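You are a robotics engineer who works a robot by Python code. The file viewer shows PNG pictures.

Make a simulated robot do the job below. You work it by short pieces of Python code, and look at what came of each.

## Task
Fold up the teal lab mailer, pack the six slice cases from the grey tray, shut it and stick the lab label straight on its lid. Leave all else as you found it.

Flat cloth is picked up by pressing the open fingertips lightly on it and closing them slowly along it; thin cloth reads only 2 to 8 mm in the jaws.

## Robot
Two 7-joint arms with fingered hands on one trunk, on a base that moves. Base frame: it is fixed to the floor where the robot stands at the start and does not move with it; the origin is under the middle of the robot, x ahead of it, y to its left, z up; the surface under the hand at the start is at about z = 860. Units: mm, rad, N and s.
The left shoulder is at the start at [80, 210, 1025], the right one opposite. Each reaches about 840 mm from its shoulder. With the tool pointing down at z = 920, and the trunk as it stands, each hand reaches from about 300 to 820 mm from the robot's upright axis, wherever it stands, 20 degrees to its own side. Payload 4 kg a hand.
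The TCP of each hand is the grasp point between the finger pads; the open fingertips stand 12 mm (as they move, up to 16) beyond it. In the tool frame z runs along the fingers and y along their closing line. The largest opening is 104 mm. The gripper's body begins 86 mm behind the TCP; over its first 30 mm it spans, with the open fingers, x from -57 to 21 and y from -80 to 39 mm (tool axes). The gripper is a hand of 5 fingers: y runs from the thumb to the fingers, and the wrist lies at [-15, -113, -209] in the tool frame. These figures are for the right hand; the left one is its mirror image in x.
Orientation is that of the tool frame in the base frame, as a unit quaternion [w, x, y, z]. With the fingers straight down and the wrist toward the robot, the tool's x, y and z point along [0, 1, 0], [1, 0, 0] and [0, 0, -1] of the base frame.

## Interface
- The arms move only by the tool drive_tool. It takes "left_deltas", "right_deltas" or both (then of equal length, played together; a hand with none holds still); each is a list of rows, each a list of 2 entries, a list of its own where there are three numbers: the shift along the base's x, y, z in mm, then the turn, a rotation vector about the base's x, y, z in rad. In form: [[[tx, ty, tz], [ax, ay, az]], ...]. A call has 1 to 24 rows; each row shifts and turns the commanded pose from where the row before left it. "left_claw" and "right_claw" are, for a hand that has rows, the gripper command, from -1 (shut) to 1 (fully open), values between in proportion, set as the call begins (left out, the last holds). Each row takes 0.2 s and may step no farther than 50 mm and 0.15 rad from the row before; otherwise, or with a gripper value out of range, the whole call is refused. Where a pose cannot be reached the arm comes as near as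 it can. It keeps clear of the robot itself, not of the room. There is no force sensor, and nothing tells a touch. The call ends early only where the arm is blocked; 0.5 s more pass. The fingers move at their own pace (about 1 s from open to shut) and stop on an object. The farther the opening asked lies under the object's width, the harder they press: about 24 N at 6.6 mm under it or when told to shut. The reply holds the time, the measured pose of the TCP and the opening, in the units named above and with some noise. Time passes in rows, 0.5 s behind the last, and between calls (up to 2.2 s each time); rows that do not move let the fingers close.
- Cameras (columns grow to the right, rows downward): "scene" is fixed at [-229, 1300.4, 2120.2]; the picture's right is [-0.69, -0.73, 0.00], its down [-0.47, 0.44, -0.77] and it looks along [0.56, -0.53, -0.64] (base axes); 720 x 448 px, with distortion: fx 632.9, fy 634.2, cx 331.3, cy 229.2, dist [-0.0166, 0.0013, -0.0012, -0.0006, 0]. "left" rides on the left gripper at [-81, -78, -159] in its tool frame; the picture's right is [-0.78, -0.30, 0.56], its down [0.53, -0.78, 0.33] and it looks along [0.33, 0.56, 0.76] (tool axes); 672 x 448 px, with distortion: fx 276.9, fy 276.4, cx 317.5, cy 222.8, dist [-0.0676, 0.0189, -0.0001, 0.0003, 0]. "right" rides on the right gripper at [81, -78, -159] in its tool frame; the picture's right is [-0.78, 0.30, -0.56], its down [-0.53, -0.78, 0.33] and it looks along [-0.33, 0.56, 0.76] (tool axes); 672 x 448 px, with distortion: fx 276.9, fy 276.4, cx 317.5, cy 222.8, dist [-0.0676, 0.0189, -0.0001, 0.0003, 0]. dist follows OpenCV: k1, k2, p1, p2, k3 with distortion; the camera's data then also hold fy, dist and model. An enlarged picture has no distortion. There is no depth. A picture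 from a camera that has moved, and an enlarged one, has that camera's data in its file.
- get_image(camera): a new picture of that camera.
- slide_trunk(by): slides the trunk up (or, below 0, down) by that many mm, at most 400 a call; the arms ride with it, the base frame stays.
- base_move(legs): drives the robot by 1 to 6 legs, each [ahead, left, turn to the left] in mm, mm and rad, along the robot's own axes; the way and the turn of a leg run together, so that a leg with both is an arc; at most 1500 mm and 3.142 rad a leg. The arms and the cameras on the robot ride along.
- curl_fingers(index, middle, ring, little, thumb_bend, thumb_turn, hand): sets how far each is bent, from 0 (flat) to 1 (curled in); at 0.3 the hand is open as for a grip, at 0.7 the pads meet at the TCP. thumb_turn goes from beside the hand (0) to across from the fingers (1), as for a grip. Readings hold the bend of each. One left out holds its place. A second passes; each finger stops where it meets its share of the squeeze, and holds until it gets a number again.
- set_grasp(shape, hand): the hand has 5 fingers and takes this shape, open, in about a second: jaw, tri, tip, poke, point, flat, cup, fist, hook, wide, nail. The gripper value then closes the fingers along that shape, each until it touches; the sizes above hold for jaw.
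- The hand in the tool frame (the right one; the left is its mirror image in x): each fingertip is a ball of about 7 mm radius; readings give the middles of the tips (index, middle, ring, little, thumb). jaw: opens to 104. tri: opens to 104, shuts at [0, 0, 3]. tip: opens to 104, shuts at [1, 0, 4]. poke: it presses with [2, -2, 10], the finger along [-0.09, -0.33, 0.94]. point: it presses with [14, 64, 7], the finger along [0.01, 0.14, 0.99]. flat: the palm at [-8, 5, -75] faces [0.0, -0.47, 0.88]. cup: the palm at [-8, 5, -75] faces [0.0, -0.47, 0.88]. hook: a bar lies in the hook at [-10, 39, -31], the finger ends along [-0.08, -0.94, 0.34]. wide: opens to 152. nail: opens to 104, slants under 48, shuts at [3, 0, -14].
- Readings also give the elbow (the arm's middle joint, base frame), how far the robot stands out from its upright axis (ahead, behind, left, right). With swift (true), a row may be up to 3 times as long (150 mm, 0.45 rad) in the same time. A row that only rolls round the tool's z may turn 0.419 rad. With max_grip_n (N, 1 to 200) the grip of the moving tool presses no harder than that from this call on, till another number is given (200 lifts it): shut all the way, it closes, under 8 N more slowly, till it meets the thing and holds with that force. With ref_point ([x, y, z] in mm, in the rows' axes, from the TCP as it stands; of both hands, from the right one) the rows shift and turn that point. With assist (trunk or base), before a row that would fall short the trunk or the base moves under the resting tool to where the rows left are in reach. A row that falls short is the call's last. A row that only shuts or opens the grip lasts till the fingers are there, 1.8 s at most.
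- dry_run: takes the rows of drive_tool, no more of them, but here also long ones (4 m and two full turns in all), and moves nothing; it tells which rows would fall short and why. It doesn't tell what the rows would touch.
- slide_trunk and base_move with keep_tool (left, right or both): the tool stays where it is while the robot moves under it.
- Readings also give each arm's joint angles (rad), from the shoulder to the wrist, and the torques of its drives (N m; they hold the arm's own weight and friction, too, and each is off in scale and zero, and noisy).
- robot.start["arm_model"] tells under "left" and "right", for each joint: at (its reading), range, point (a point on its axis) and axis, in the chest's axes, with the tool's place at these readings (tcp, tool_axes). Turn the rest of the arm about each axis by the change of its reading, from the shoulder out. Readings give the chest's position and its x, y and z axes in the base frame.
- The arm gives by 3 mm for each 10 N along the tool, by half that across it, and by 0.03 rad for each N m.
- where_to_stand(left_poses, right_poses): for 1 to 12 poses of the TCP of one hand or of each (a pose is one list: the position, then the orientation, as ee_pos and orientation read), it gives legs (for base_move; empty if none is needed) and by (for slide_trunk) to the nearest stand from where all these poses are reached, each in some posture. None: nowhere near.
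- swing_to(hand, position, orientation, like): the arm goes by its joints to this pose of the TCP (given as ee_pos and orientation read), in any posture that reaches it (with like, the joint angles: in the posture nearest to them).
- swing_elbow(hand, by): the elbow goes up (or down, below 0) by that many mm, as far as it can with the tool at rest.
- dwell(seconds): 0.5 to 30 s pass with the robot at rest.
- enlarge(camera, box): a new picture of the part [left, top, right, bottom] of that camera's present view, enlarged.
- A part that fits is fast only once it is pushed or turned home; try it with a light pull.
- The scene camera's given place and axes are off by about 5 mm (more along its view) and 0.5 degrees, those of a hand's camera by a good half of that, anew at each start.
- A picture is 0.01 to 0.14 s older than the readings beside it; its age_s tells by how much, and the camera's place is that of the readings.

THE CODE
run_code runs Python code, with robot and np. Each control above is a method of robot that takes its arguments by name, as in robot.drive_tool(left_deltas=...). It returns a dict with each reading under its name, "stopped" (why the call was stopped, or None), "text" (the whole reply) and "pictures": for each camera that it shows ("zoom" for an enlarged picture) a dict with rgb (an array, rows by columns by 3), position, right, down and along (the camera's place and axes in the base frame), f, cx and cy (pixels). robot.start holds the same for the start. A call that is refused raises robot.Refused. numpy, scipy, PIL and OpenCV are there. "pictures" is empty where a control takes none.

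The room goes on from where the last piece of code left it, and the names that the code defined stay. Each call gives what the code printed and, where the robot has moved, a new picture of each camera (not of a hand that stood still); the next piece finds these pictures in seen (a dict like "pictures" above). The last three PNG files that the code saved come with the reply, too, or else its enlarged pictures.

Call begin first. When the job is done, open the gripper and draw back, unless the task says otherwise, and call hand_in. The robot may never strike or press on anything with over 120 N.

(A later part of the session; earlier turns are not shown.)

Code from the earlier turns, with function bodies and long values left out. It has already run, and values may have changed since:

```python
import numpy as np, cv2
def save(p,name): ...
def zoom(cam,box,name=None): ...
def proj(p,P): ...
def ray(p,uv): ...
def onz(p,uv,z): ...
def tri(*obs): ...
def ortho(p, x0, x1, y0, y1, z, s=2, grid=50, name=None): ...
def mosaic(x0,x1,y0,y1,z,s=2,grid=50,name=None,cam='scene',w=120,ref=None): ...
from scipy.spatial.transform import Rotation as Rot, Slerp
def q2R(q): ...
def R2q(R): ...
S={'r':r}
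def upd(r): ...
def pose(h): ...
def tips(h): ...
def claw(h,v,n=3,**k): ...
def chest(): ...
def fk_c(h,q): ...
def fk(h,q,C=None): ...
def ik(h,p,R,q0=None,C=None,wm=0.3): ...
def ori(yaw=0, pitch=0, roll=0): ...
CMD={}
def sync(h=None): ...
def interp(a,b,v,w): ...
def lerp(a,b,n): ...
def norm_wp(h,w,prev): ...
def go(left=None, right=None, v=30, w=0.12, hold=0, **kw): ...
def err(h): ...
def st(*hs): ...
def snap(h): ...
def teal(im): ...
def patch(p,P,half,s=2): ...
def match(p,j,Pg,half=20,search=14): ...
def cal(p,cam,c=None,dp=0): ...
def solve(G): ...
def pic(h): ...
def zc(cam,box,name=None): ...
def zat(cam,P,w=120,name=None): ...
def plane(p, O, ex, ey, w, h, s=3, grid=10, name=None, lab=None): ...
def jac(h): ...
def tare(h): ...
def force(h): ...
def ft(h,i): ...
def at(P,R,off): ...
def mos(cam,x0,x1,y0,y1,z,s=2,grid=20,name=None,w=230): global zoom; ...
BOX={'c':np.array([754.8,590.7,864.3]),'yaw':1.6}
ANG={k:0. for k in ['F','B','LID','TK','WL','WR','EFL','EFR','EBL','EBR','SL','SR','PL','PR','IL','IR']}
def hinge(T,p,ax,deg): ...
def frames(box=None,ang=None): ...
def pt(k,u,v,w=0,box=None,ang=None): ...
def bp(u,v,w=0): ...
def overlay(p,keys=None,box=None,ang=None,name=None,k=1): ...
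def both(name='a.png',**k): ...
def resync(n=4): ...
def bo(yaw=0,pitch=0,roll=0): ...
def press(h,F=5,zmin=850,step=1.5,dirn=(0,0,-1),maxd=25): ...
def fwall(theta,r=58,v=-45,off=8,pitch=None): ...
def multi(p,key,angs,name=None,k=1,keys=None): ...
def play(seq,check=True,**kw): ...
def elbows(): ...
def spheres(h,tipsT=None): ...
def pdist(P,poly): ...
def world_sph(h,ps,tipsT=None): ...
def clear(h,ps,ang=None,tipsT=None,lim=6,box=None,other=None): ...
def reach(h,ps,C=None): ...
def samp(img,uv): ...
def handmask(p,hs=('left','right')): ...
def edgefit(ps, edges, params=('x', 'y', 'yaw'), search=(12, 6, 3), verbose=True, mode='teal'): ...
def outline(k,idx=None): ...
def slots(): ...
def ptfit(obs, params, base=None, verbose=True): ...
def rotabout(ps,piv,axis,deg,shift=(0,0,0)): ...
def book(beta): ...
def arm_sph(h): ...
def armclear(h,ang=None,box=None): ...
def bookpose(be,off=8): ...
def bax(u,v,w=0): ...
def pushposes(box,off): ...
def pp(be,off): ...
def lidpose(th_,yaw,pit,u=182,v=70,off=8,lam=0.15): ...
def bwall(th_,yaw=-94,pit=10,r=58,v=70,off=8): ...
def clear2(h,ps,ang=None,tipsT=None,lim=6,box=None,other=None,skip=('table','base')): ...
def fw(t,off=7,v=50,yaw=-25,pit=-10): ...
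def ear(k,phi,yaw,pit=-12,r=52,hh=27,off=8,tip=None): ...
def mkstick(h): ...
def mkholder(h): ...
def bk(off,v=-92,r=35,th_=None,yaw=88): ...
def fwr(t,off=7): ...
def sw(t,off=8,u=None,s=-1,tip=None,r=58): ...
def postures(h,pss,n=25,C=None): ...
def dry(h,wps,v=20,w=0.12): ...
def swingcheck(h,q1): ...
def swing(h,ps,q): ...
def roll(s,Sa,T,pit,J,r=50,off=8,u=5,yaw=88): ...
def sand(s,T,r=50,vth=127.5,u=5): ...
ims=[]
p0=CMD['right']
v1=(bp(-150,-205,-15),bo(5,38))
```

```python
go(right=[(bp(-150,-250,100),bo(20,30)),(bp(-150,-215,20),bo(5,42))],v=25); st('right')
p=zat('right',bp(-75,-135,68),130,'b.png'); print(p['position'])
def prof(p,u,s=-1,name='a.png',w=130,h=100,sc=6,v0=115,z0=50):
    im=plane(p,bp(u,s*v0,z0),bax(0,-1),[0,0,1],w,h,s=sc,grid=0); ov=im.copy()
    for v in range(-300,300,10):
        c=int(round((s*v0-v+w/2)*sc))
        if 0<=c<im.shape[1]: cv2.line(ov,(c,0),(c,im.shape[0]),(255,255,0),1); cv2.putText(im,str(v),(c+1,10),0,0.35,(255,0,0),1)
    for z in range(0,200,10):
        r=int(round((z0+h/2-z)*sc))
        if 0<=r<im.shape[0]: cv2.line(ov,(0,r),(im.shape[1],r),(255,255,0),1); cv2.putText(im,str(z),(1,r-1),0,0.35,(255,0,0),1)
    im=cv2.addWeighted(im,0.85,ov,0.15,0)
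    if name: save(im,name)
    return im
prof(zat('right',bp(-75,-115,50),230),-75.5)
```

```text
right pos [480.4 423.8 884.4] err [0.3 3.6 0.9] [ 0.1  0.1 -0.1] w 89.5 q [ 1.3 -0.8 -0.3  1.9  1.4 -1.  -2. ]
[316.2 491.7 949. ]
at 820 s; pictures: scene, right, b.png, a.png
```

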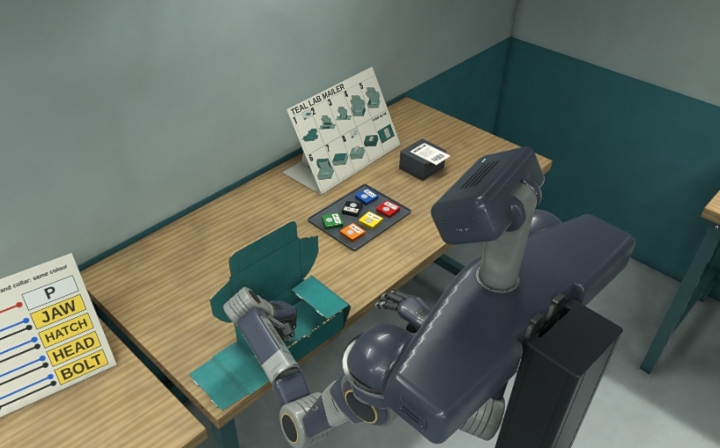

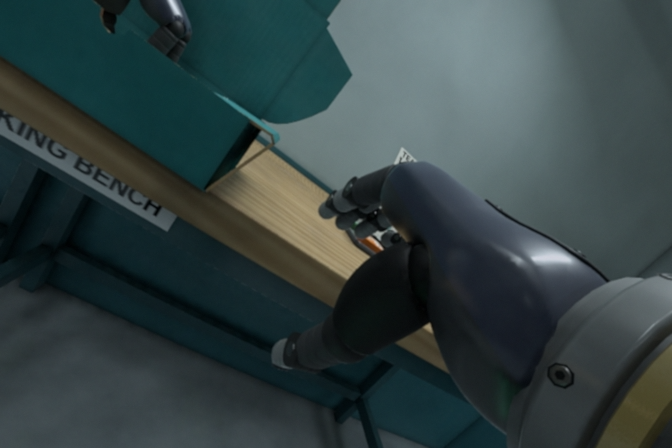

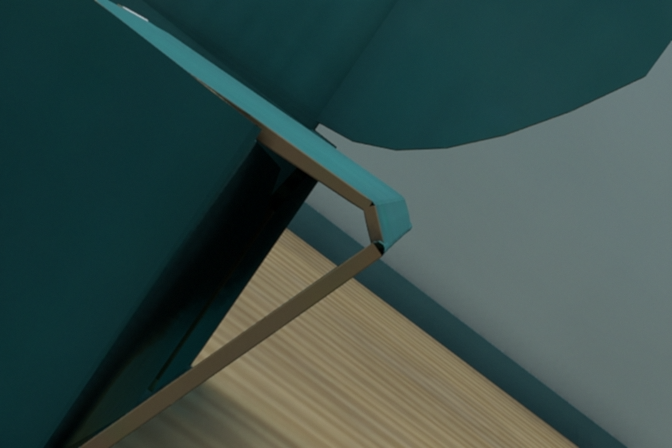

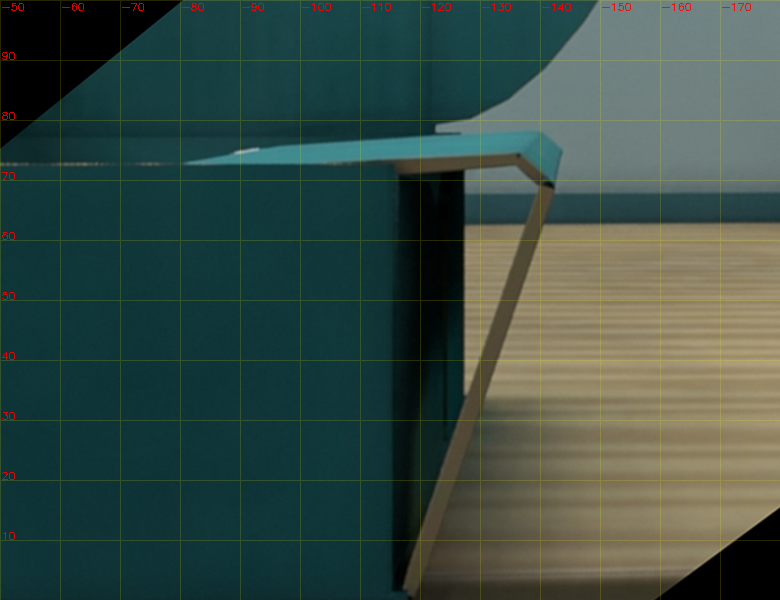

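```python
pz=zat('left',bp(0,-108,8),190,'a.png')
def loc(P): return Rot.from_euler('z',-BOX['yaw'],degrees=True).apply(np.array(P)-BOX['c'])
for z in (2,5,8):
    print(z,[loc(onz(pz,uv,BOX['c'][2]+z)) for uv in ((445,253),(522,208),(211,386),(272,352))])
p=pic('left'); overlay(p,keys=['base'],k=2,name='b.png'); print(tips('left'))
```

```text
2 [array([-27.3, -87.4,   2. ]), array([-49.7, -88.2,   2. ]), array([ 54.3, -85.9,   2. ]), array([ 30.7, -86.1,   2. ])]
5 [array([-28.8, -84.3,   5. ]), array([-50.8, -85.1,   5. ]), array([ 51.4, -82.9,   5. ]), array([ 28.3, -83.1,   5. ])]
8 [array([-30.2, -81.2,   8. ]), array([-51.8, -82. ,   8. ]), array([ 48.5, -79.8,   8. ]), array([ 25.8, -80. ,   8. ])]
[[622.6 648.  870. ]
 [640.5 657.4 870.9]
 [656.1 658.7 874.7]
 [670.8 659.7 885.8]
 [628.9 655.  874.6]]
at 820 s; pictures: a.png, b.png
```

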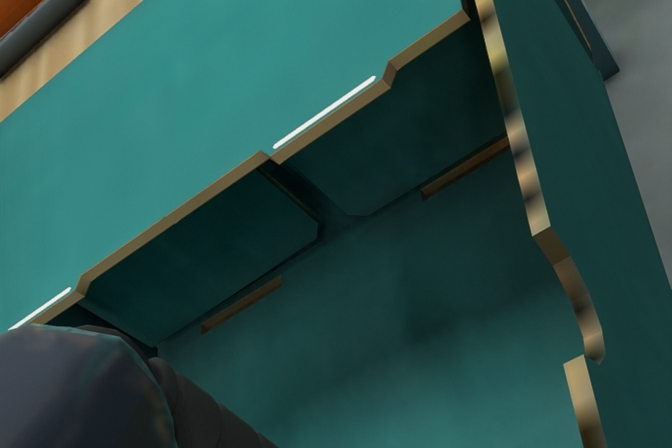

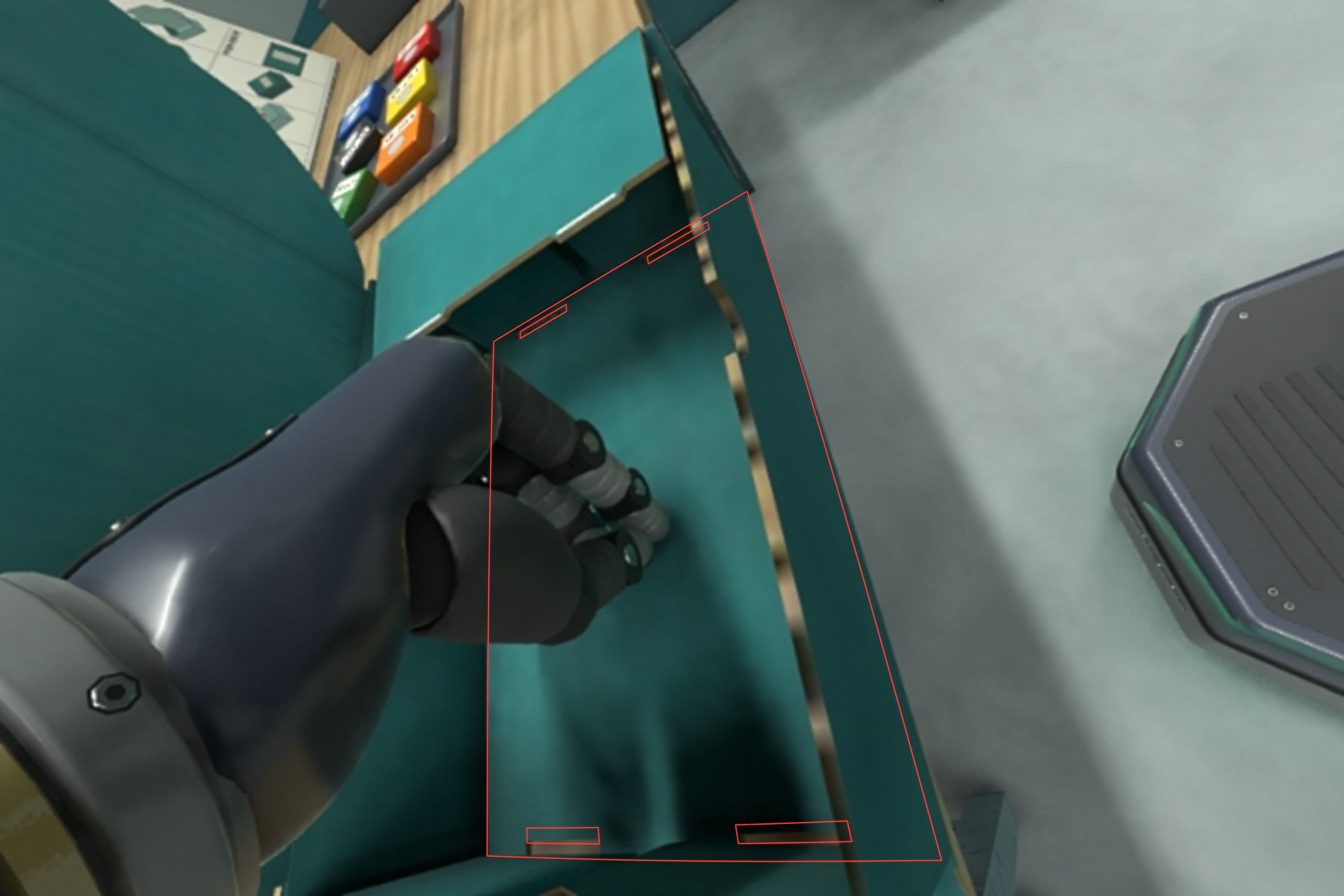

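```python
go(right=[(bp(-150,-250,100),bo(20,30)),(bp(-40,-250,130),bo(70,20))],v=25,right_claw=50/52-1)
upd(robot.swing_elbow(hand='right',by=100)); st('right')
b,a=edgefit([pic('left'),pic('right')],slots()+outline('IL')+outline('WR'),params=('x','y','yaw','B'),search=(8,5,3))
J=np.array(S['r']['right_fingertips']); tt=J[4]
t0=at(bp(-5,-165,58),bo(90,25),tt); t1=at(bp(-5,-127.5,58),bo(90,25),tt); t2=at(bp(-5,-127.5,52),bo(90,0),tt)
print(clear('right',t0,ang={'SR':71,'PR':64,'IR':49},lim=10),'|',clear('right',t1,ang={'SR':90,'PR':64,'IR':49},lim=10),'|',clear('right',t2,ang={'SR':90,'PR':68,'IR':53},lim=10))
go(right=[(t0[0]+[0,0,30],t0[1]),t0],v=20); go(right=[t1,t2],v=6,w=0.08)
ims=[zat('right',bp(-70,-113,70),90)['rgb']]
for T,r_ in ((135,52),(147,56),(156,58)):
    e,w_,a=sand(-1,T,r=r_); go(right=[e],v=5,hold=1,right_claw=w_/52-1,max_grip_n=10)
    print(T,round(w_,1),S['r']['right_gripper_width'],loc(tips('right')[1]),loc(tips('right')[4]))
ims.append(zat('right',bp(-70,-113,70),90)['rgb']); ims.append(zat('left',bp(-25,-88,4),90)['rgb']); ims.append(zat('left',bp(-70,-113,70),90)['rgb'])
save(np.vstack([np.hstack(ims[:2]),np.hstack(ims[2:])]),'a.png')
```

```text
right pos [588.  383.3 994.7] err [-0.9  1.8  1.2] [-0.2  0.  -0.1] w 49.0 q [ 1.2  1.1 -1.4  1.4  1.9 -1.1 -1.2]
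fit [94, 54] med 0.95 [638.9 633.1 863.5] -1.06 {'B': np.float64(89.3)}
IR/idxT:6 IR/midT:7 | SR/thT:1 EFR/thT:5 SR/th3:6 PR/th3:6 PR/thT:8 EBR/thT:9 | IR/idxT:-2 IR/midT:-1 SR/th2:1 SR/th3:1 PR/th2:1 PR/th3:1 SR/thT:1
135 42.4 38.6 [  5.6 -73.2  44.7] [  -6.2 -124.3   45.6]
147 37.4 37.5 [  5.1 -73.4  32.1] [  -5.3 -126.    32.3]
156 31.3 30.4 [  4.5 -81.5  24. ] [  -5.3 -123.1   24.8]
at 833 s; pictures: scene, right, a.png
```

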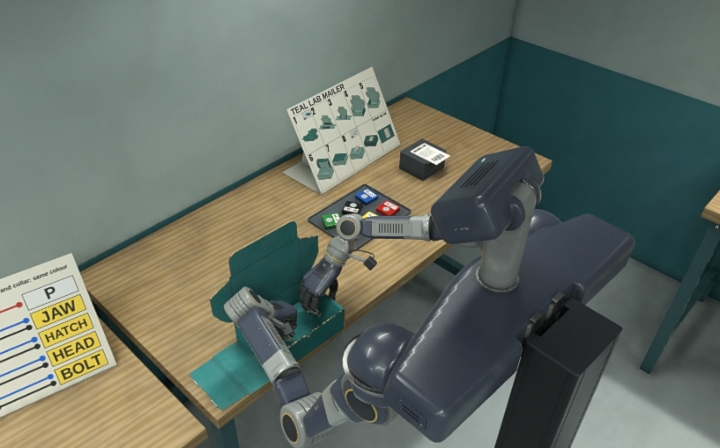

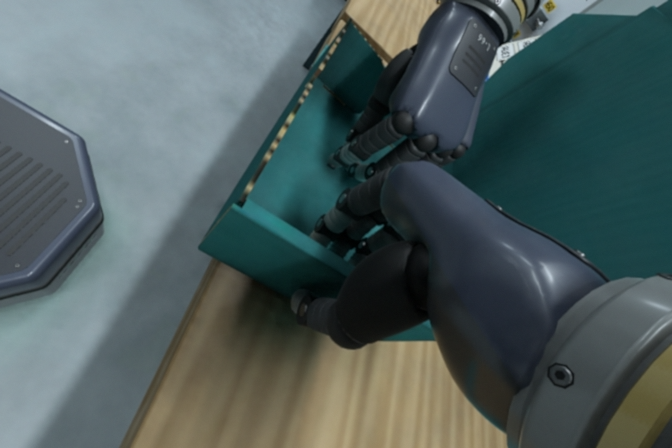

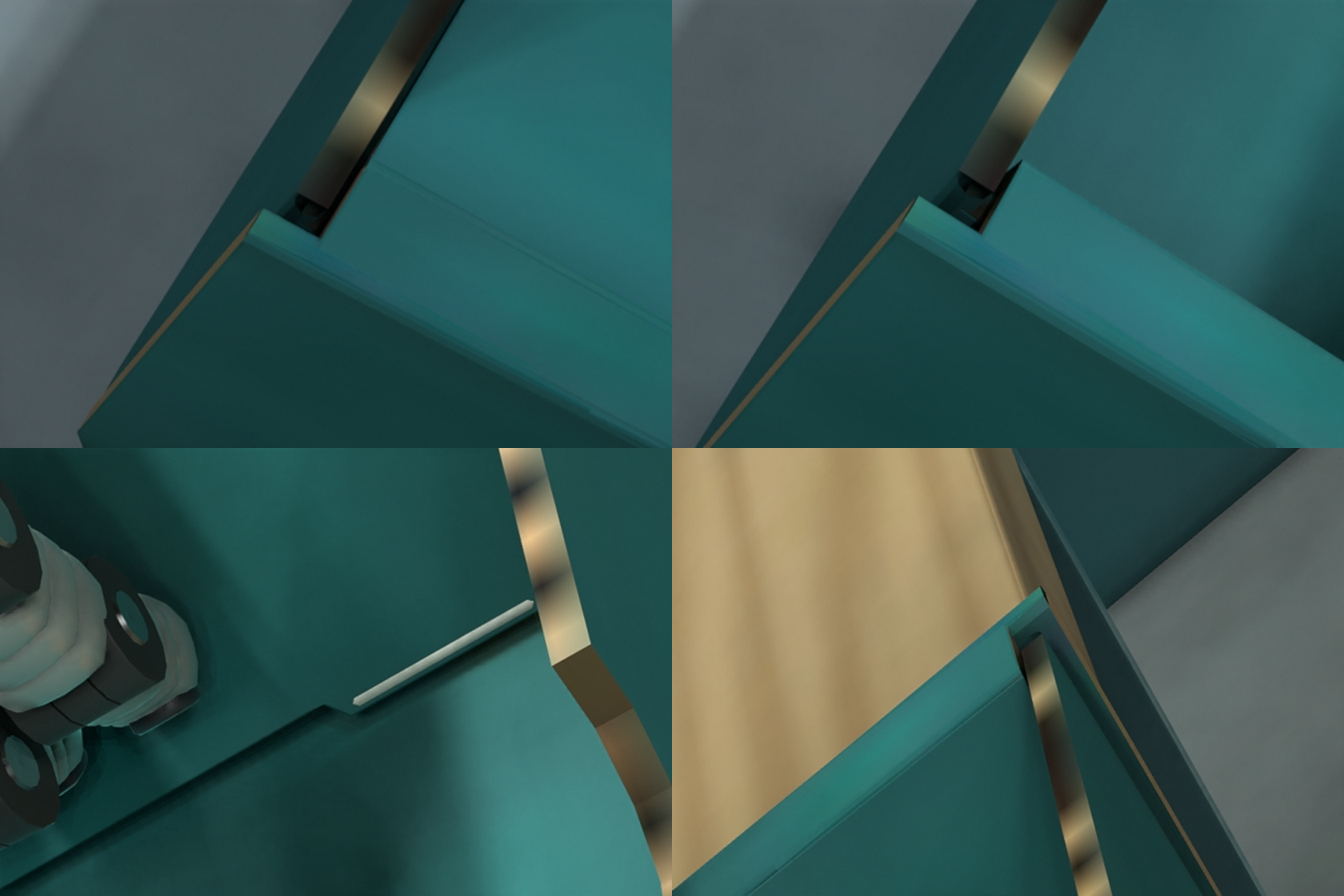

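```python
BOX.update(c=np.r_[b['c'][:2],863.5],yaw=b['yaw'])
ims=[]
for w_ in (24,18,12,5):
    go(right=[CMD['right'][0]+bax(0,-2.8,1.2)],v=3,hold=3,right_claw=w_/52-1,max_grip_n=14)
    print(w_,S['r']['right_gripper_width'],loc(tips('right')[1]),loc(tips('right')[4]),force('left'))
    ims.append(zat('left',bp(-25,-98,4),110)['rgb'])
    if S['r']['right_gripper_width']>w_+8: break
ims.append(zat('left',bp(-70,-113,70),90)['rgb']); ims.append(zat('right',bp(-70,-113,70),90)['rgb'])
def sheet(ims,name='a.png',cols=3,size=(448,299)):
    ims=[cv2.resize(i['rgb'] if isinstance(i,dict) else i,size,interpolation=cv2.INTER_AREA) for i in ims]
    while len(ims)%cols: ims.append(ims[0]*0)
    save(np.vstack([np.hstack(ims[i:i+cols]) for i in range(0,len(ims),cols)]),name)
sheet(ims)
```

```text
24 24.3 [  3.  -89.4  24.6] [  -8.6 -129.2   25.1] [  1.1  -0.7 -12.7]
18 21.4 [  3.2 -92.1  24.9] [  -9.3 -126.8   26.8] [  1.7  -0.6 -13.6]
12 21.0 [  3.3 -92.9  24.5] [  -9.2 -127.6   26.4] [  1.6   0.2 -13.3]
at 837 s; pictures: scene, right, a.png
```

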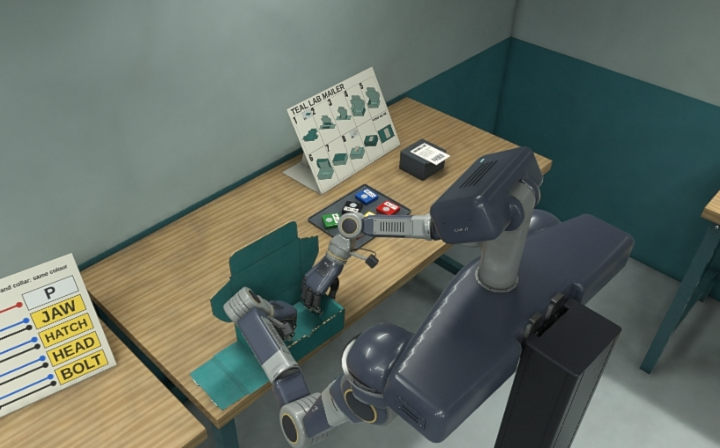

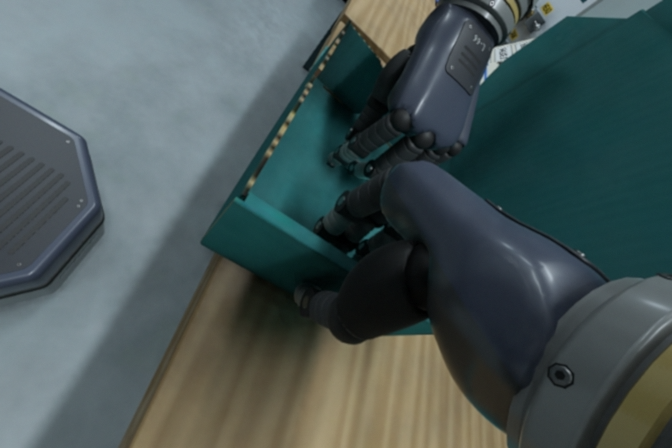

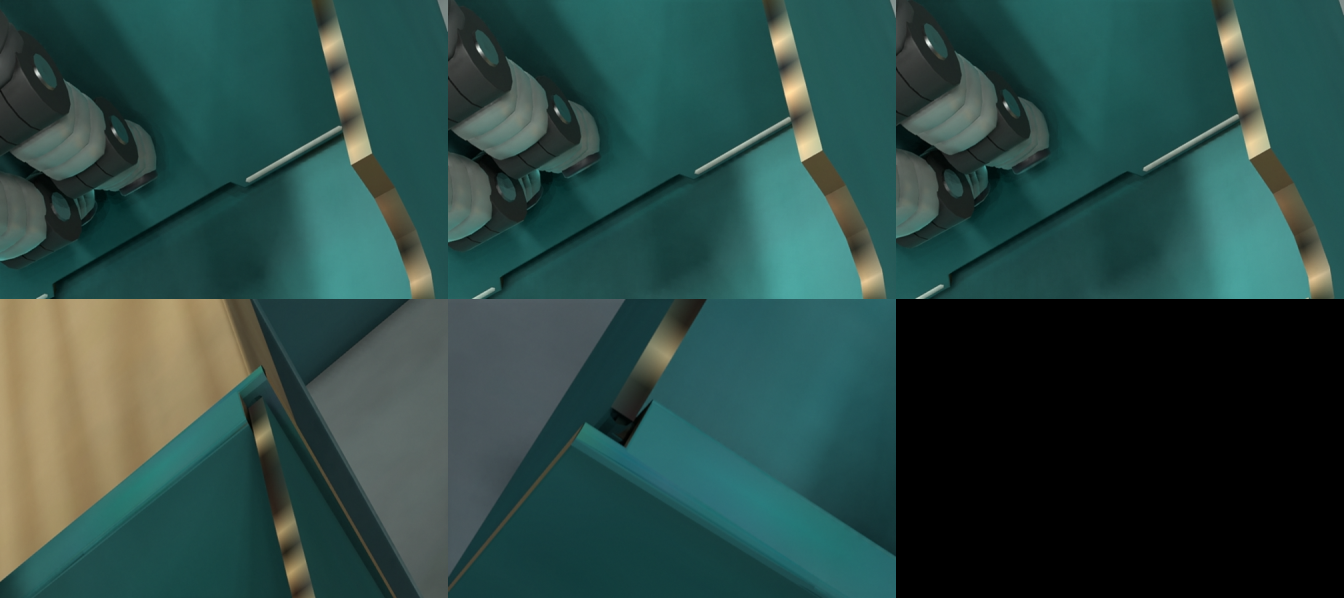

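```python
go(right=[CMD['right'][0]+bax(0,6,0)],v=3,hold=2,right_claw=36/52-1,max_grip_n=200)
e=(bp(-5,-104.5,17),bo(90,-6)); go(right=[e],v=4,hold=1)
print(S['r']['right_gripper_width'],loc(tips('right')[1]),loc(tips('right')[4]))
ims=[zat('left',bp(-25,-98,4),110)]
for v_,z_,pit in ((-109,18,-3),(-111,19,2),(-113,20,7)):
    go(right=[(bp(-5,v_,z_),bo(90,pit))],v=2,w=0.04,hold=3,right_claw=-1)
    print(S['r']['right_gripper_width'],loc(tips('right')[1]),loc(tips('right')[4]),force('left'))
    ims.append(zat('left',bp(-25,-98,4),110))
    if S['r']['right_gripper_width']<10: break
ims.append(zat('left',bp(-70,-113,70),90)); ims.append(zat('right',bp(-70,-113,70),90)); sheet(ims)
```

```text
36.5 [  6.6 -78.1   9.7] [  -4.7 -129.8   16.4]
22.2 [  6.6 -94.1  12.7] [  -4.4 -126.    14.7] [  1.6  -1.6 -13.2]
17.7 [  5.8 -99.7  12.4] [  -4.2 -125.2   13.1] [  1.5  -1.7 -13.1]
9.5 [   6.6 -102.9   16. ] [  -4.7 -122.1   15. ] [  1.   -2.5 -12.8]
at 844 s; pictures: scene, right, a.png
```

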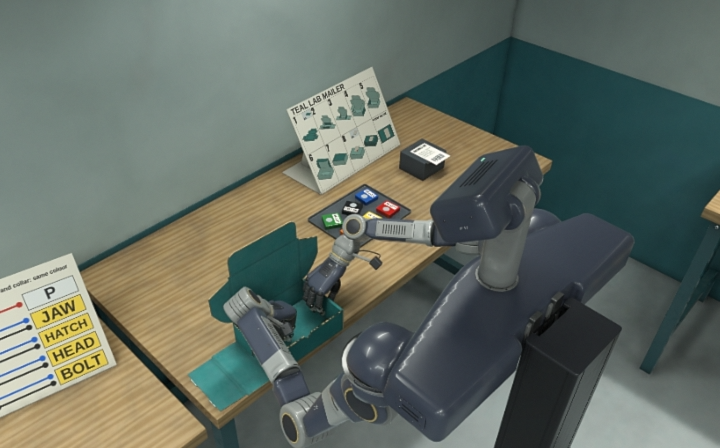

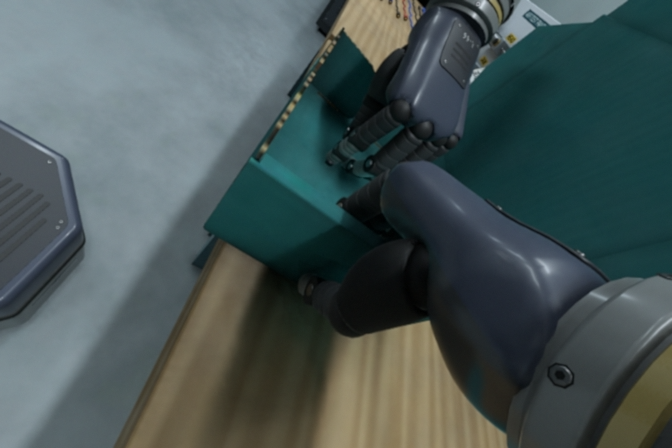

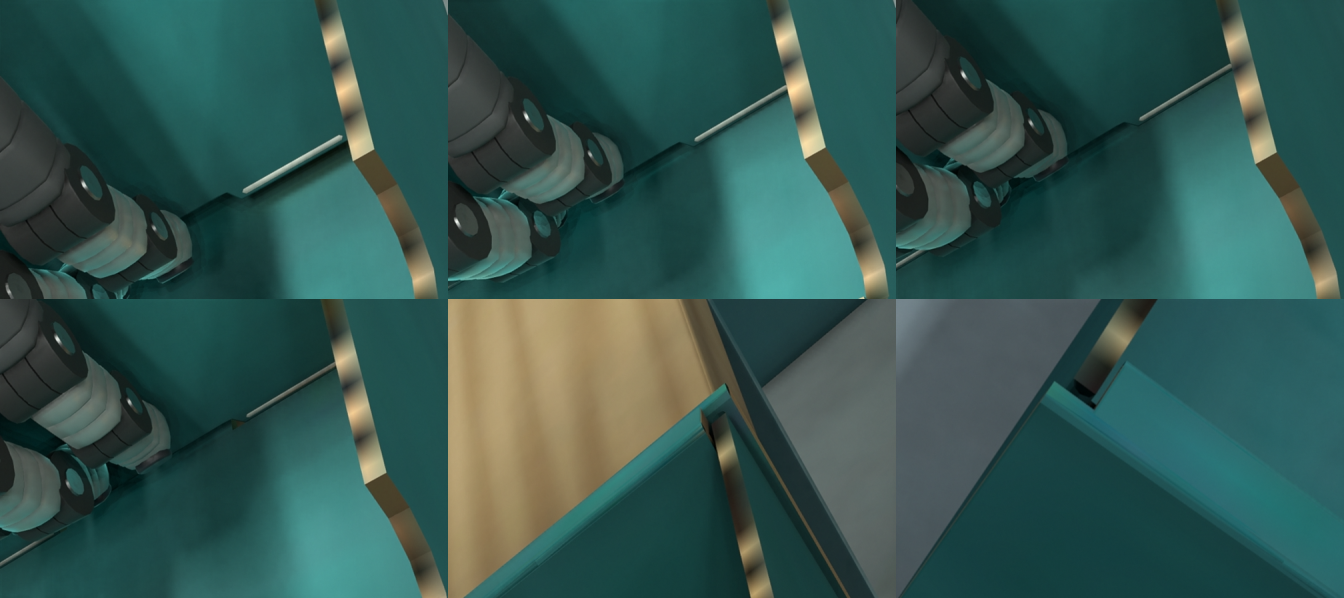

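```python
ims=[]
for v_,z_,pit in ((-114,20,10),(-114.5,19,5),(-114.5,17,0)):
    go(right=[(bp(-5,v_,z_),bo(90,pit))],v=2,w=0.04,hold=3,right_claw=-1)
    print(S['r']['right_gripper_width'],loc(tips('right')[1]),loc(tips('right')[4]),force('left'))
    ims.append(zat('left',bp(-30,-108,4),70))
ims.append(zat('left',bp(-70,-113,70),90)); ims.append(zat('right',bp(-70,-113,70),90)); ims.append(zat('right',bp(-55,-115,0),120)); sheet(ims)
```

```text
9.5 [   6.8 -102.8   16.7] [  -4.4 -122.    14.7] [  1.1  -2.4 -12.5]
9.4 [   6.  -103.6   15.1] [  -4.5 -122.    15.3] [  0.8  -2.5 -12.8]
9.1 [   5.4 -102.6   14.6] [  -4.6 -122.2   14.7] [  0.3  -2.  -12.3]
at 848 s; pictures: scene, right, a.png
```

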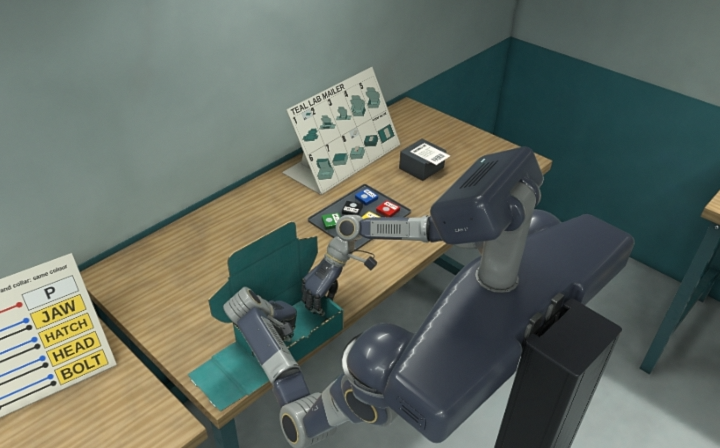

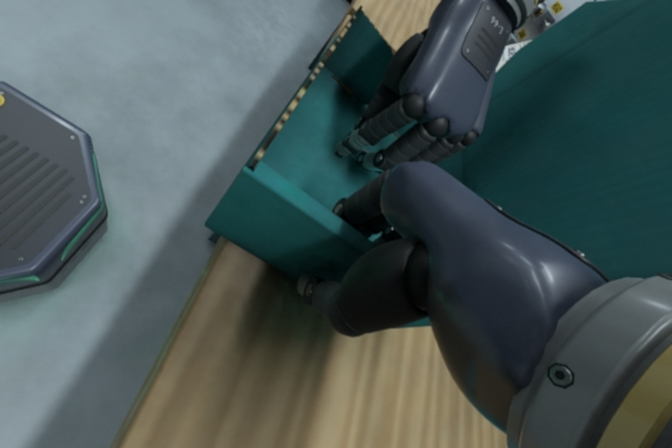

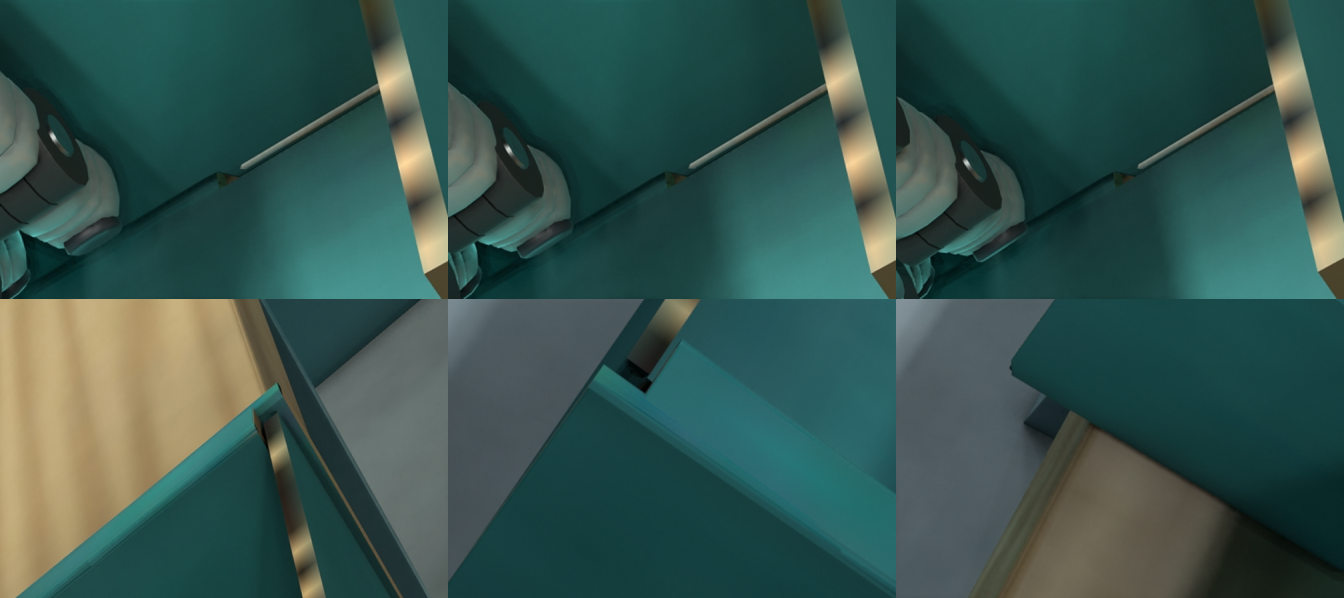

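```python
ims=[]
for v_,z_,pit,F in ((-114.5,14,-5,200),(-114.5,13,-9,10),(-114.5,13,-9,3)):
    go(right=[(bp(-5,v_,z_),bo(90,pit))],v=2,w=0.04,hold=4,right_claw=-1,max_grip_n=F)
    print(S['r']['right_gripper_width'],loc(tips('right')[1]),loc(tips('right')[4]),force('left'))
    ims.append(zat('left',bp(-30,-108,4),70))
ims.append(zat('left',bp(-70,-113,70),90)); ims.append(zat('right',bp(-70,-113,70),90)); ims.append(zat('left',bp(35,-108,4),70)); sheet(ims)
```

```text
9.2 [   5.6 -103.2   12.7] [  -3.4 -122.3   14.6] [  0.   -2.2 -12.6]
9.8 [   7.5 -102.8   10.8] [  -4.6 -123.2   14.9] [ -0.   -1.9 -12.2]
8.4 [   6.5 -102.6   10.4] [  -5.5 -124.5   13.1] [  0.3  -1.6 -12.1]
at 852 s; pictures: scene, right, a.png
```

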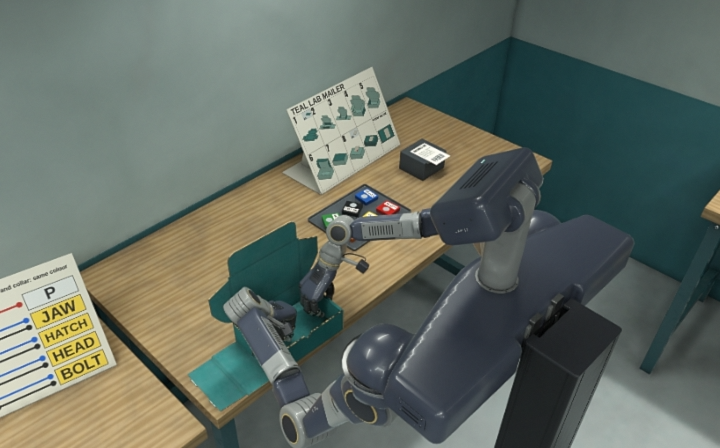

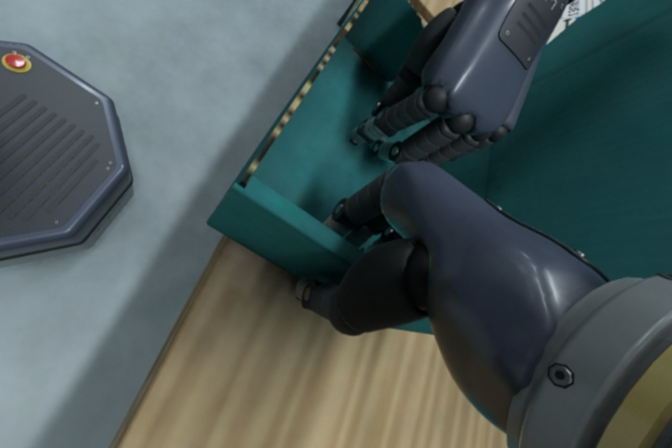

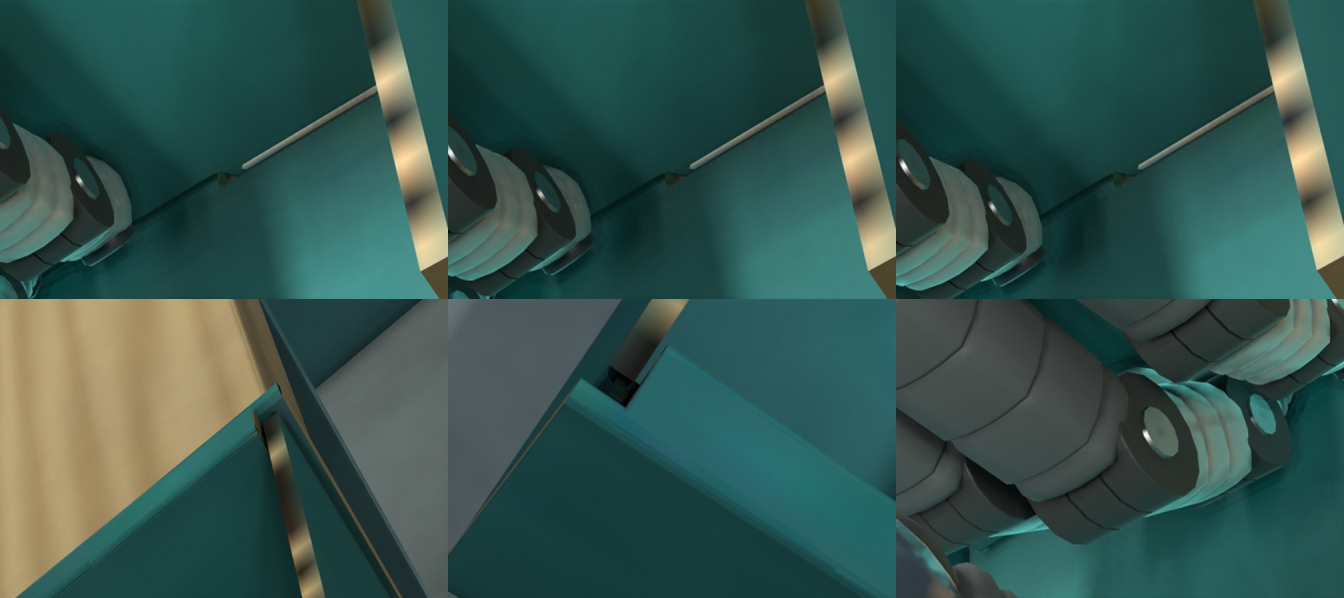

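```python
go(right=[(bp(-5,-113,20),bo(90,0))],v=3,w=0.05,hold=3,right_claw=22/52-1,max_grip_n=200)
ims=[zat('left',bp(-30,-108,4),70)]
go(right=[CMD['right'][0]],hold=3,right_claw=45/52-1)
go(right=[bp(-5,-113,105),(bp(-30,-180,150),bo(70,0))],v=15)
upd(robot.dwell(seconds=3))
ims+=[zat('left',bp(-30,-108,4),70),zat('left',bp(35,-108,4),70),zat('left',bp(0,-112,35),260),zat('right',bp(0,-112,35),300),zat('scene',bp(0,-112,35),80)]; sheet(ims)
```

```text
at 861 s; pictures: scene, right, a.png
```

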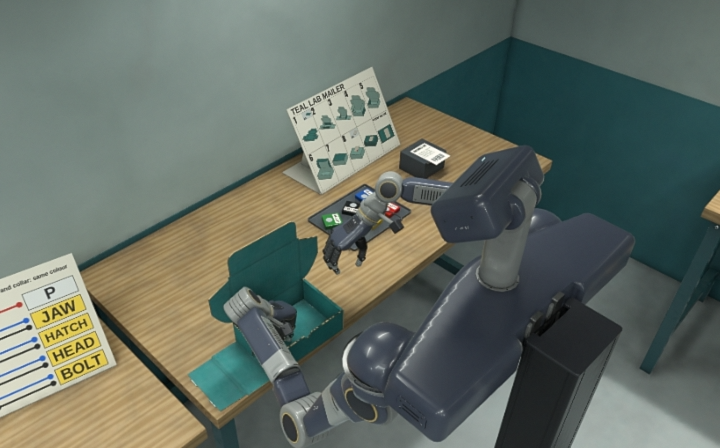

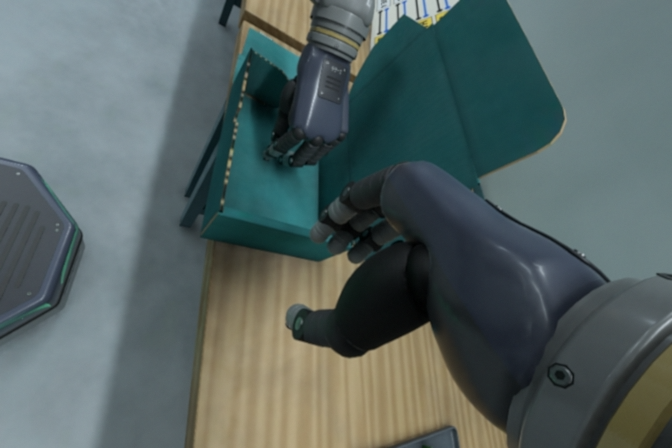

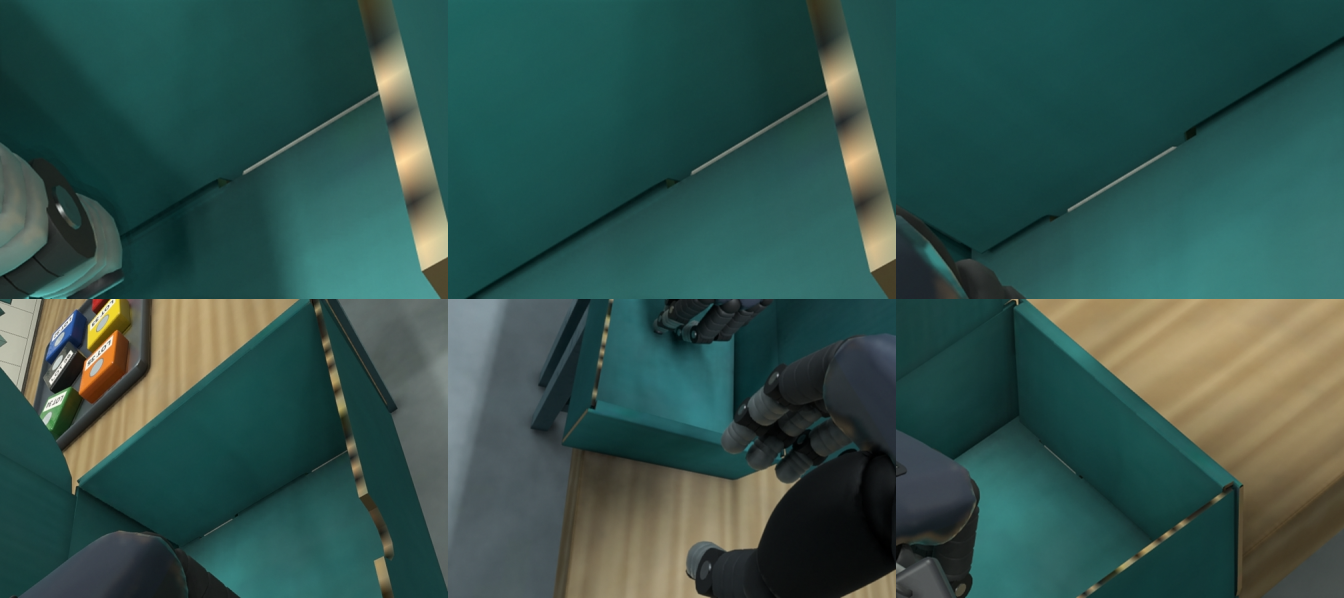

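```python
ANG.update(SR=90,PR=90,IR=90,F=90,B=88)
go(left=[CMD['left'][0]+[0,0,20]],v=8)
go(left=[CMD['left'][0]+[-5,10,110],(bp(-60,250,170),bo(-35,0))],right=[(bp(-50,-210,180),bo(40,0))],v=25)
STL=mkstick('left'); iL=STL[0]; HR=mkholder('right')
upd(robot.base_move(legs=[[10,60,0]])); resync(2); print(S['r']['robot x, y, heading'])
EW=outline('WL')+outline('WR')+outline('TK')
b,a=edgefit([pic('left'),pic('right')],outline('IL')+outline('SL',[0,2])+EW+[('SR',(-78.5,-118.5),(78.5,-118.5))],params=('x','y','yaw','B','LID'),search=(12,6,3)); BOX.update(b); ANG.update(a)
both(); st()
```

```text
left stick [[-11.7, 93.7, -21.8], [10.1, -6.6, -57.0], [24.3, -9.9, -62.8], [37.1, -10.4, -67.7], [-7.0, -3.1, -40.4]]
right holder [[5.9, 11.1, 4.4], [-10.8, 4.1, 4.0], [-28.0, 3.3, 1.1], [-36.1, -4.4, -19.3], [1.1, -5.1, 3.0]]
[96.3, 659.8, -0.007]
fit [134, 127] med 0.49 [638.4 635.1 863.5] -1.15 {'B': np.float64(89.9), 'LID': np.float64(-0.8)}
left pos [ 591.8  946.2 1033.4] err [-0.7 -0.  -0. ] [0. 0. 0.] w 85.7 q [ 0.5  0.6 -0.1  1.7  0.7 -1.9 -0.7]
right pos [ 596.   488.3 1044.3] err [0.  0.  0.3] [ 0. -0.  0.] w 0.9 q [ 1.   1.5 -1.6  1.8  1.4 -0.9  0.1]
at 890 s; pictures: scene, right, left, a.png
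```

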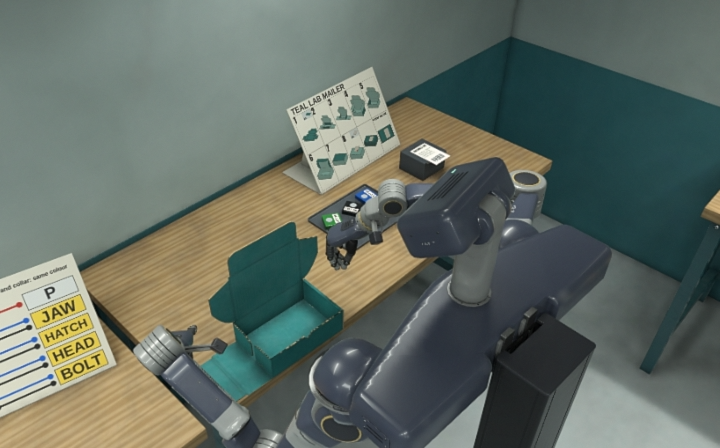

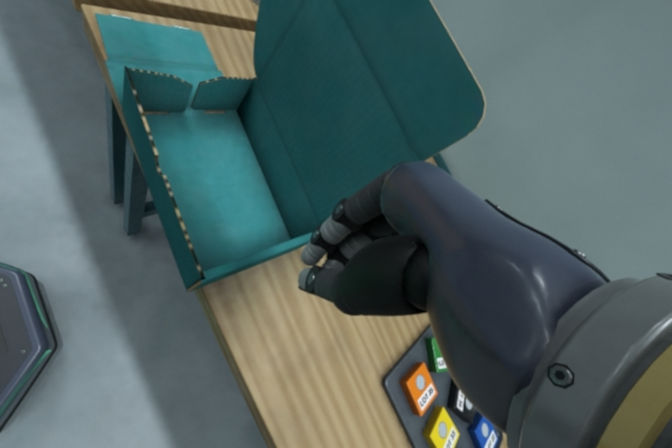

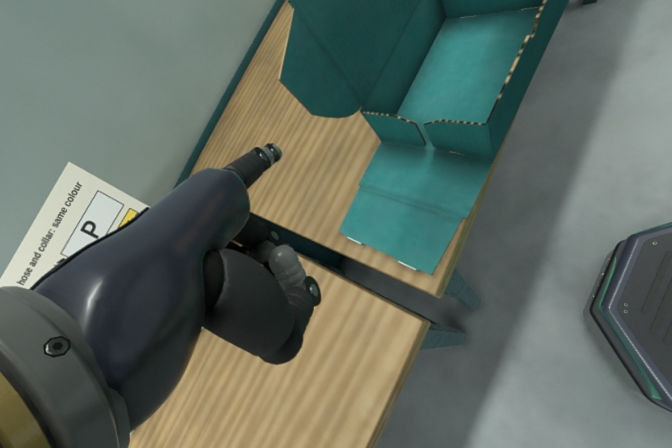

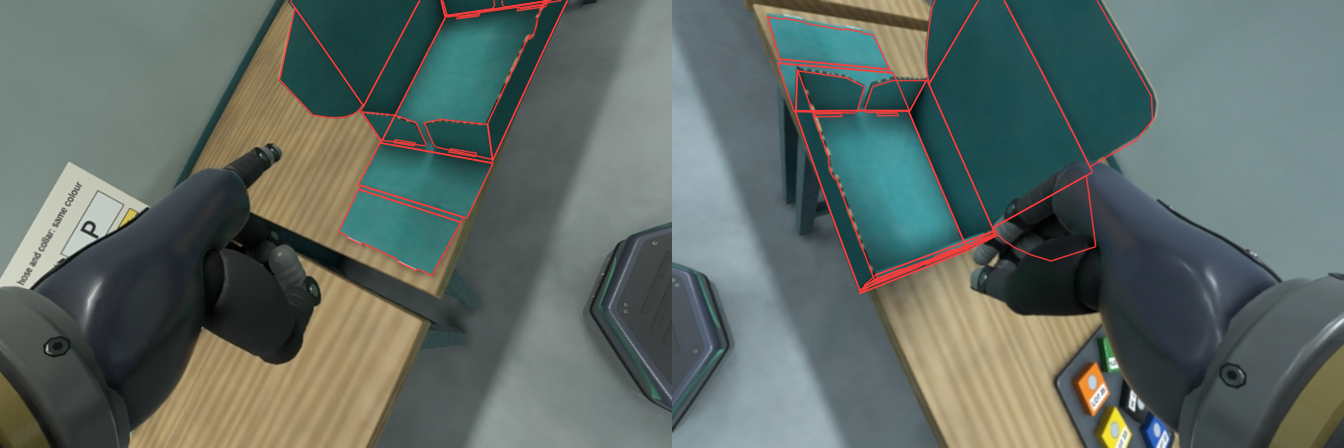

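```python
claw('right',-1,6,max_grip_n=10); print(S['r']['right_fingertips'])
Rs=bo(-5,-22)
e=at(bp(90,232,40),Rs,iL); print(reach('left',e),clear('left',at(bp(90,232,5),Rs,iL),lim=15))
upd(robot.swing_elbow(hand='left',by=90))
go(left=[(e[0]+[0,0,50],e[1]),e,at(bp(90,232,12),Rs,iL)],v=20); tare('left')
go(left=[at(bp(90,232,3),Rs,iL)],v=3); print(force('left'),tips('left')[0],ft('left',0))
go(left=[at(bp(32,232,3),Rs,iL)],v=5); print(force('left'),tips('left')[0],ft('left',0))
go(left=[at(bp(40,232,12),Rs,iL),at(bp(40,232,60),Rs,iL),(bp(-60,250,170),bo(-35,0))],v=20)
BOX['c']=BOX['c']+[-10,0,0]; BOX['yaw']+=8
EFIT=outline('IL')+outline('SL',[0,2])+EW+[('SR',(-78.5,-118.5),(78.5,-118.5))]
b,a=edgefit([pic('left'),pic('right')],EFIT,params=('x','y','yaw'),search=(24,12,6,3)); BOX.update(b)
both()
```

```text
[[7.5, 6.3, 4.6], [-10.7, 3.2, 2.9], [-28.0, 3.3, 1.1], [-42.5, 5.0, -12.0], [0.5, -1.0, 2.3]]
0/0.48 table/idxT:0 table/idx3:8 IL/idxT:13 IL/idx3:13
[ 0.2 -0.  -0. ] [734.3 864.6 867.6] [-12.1  96.  -23.6]
[-0.6 -0.5 -0.6] [682.6 864.  869.6] [-12.7  98.6 -28.9]
fit [140, 126] med 0.53 [633.8 632.2 863.5] 2.96 {}
at 902 s; pictures: scene, left, a.png
```

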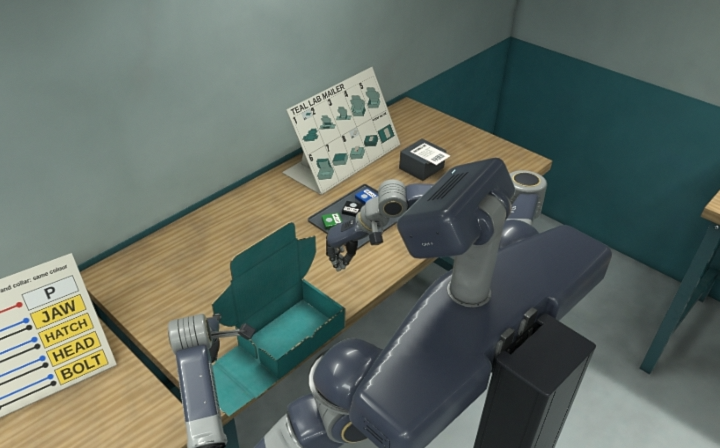

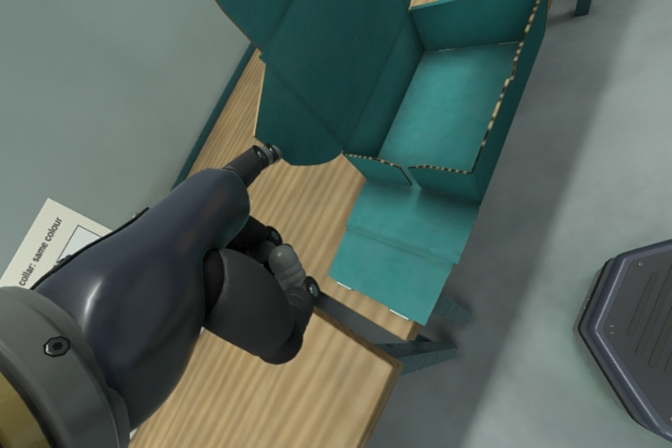

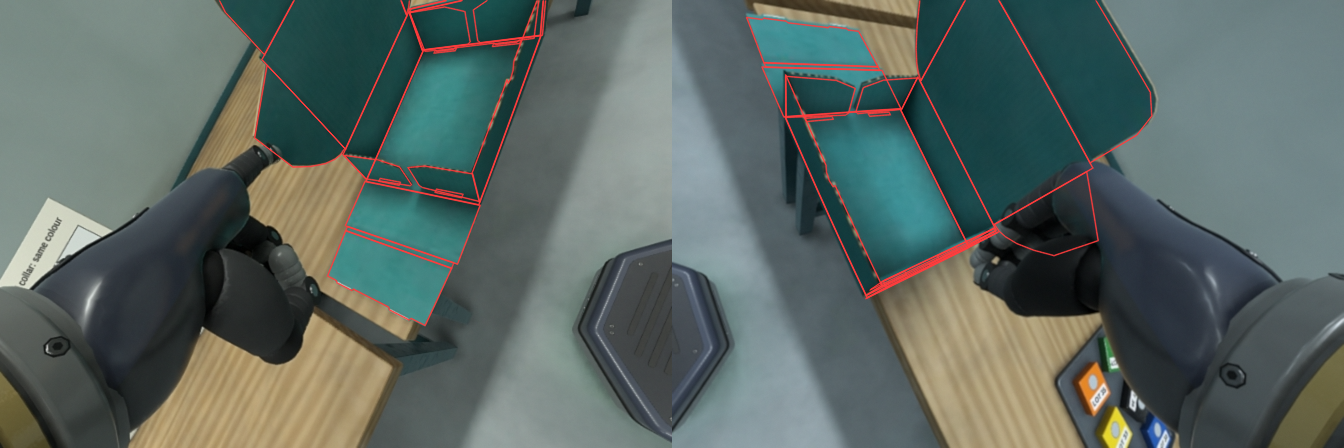

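```python
import inspect
print(BOX, ANG)
st()
```

```text
{'c': array([633.8, 632.2, 863.5]), 'yaw': np.float64(2.957859788583546)} {'F': 90, 'B': np.float64(89.90386147500347), 'LID': np.float64(-0.775737095562598), 'TK': 0.0, 'WL': 0.0, 'WR': 0.0, 'EFL': np.float64(92.68849452225152), 'EFR': 90, 'EBL': 92, 'EBR': 90, 'SL': 0.0, 'SR': 90, 'PL': 0.0, 'PR': 90, 'IL': 0.0, 'IR': 90}
left pos [ 585.2  885.  1033.1] err [ 1.7 -1.2 -0.4] [-0.1 -0.1 -0.1] w 85.2 q [ 1.1  1.  -1.2  1.8  1.2 -1.3 -0.1]
right pos [ 595.4  488.6 1043.4] err [-0.6  0.3 -0.6] [ 0.1  0.1 -0.1] w 0.1 q [ 1.   1.5 -1.6  1.8  1.4 -0.9  0.1]
at 902 s; pictures: none, as the robot has not moved
```

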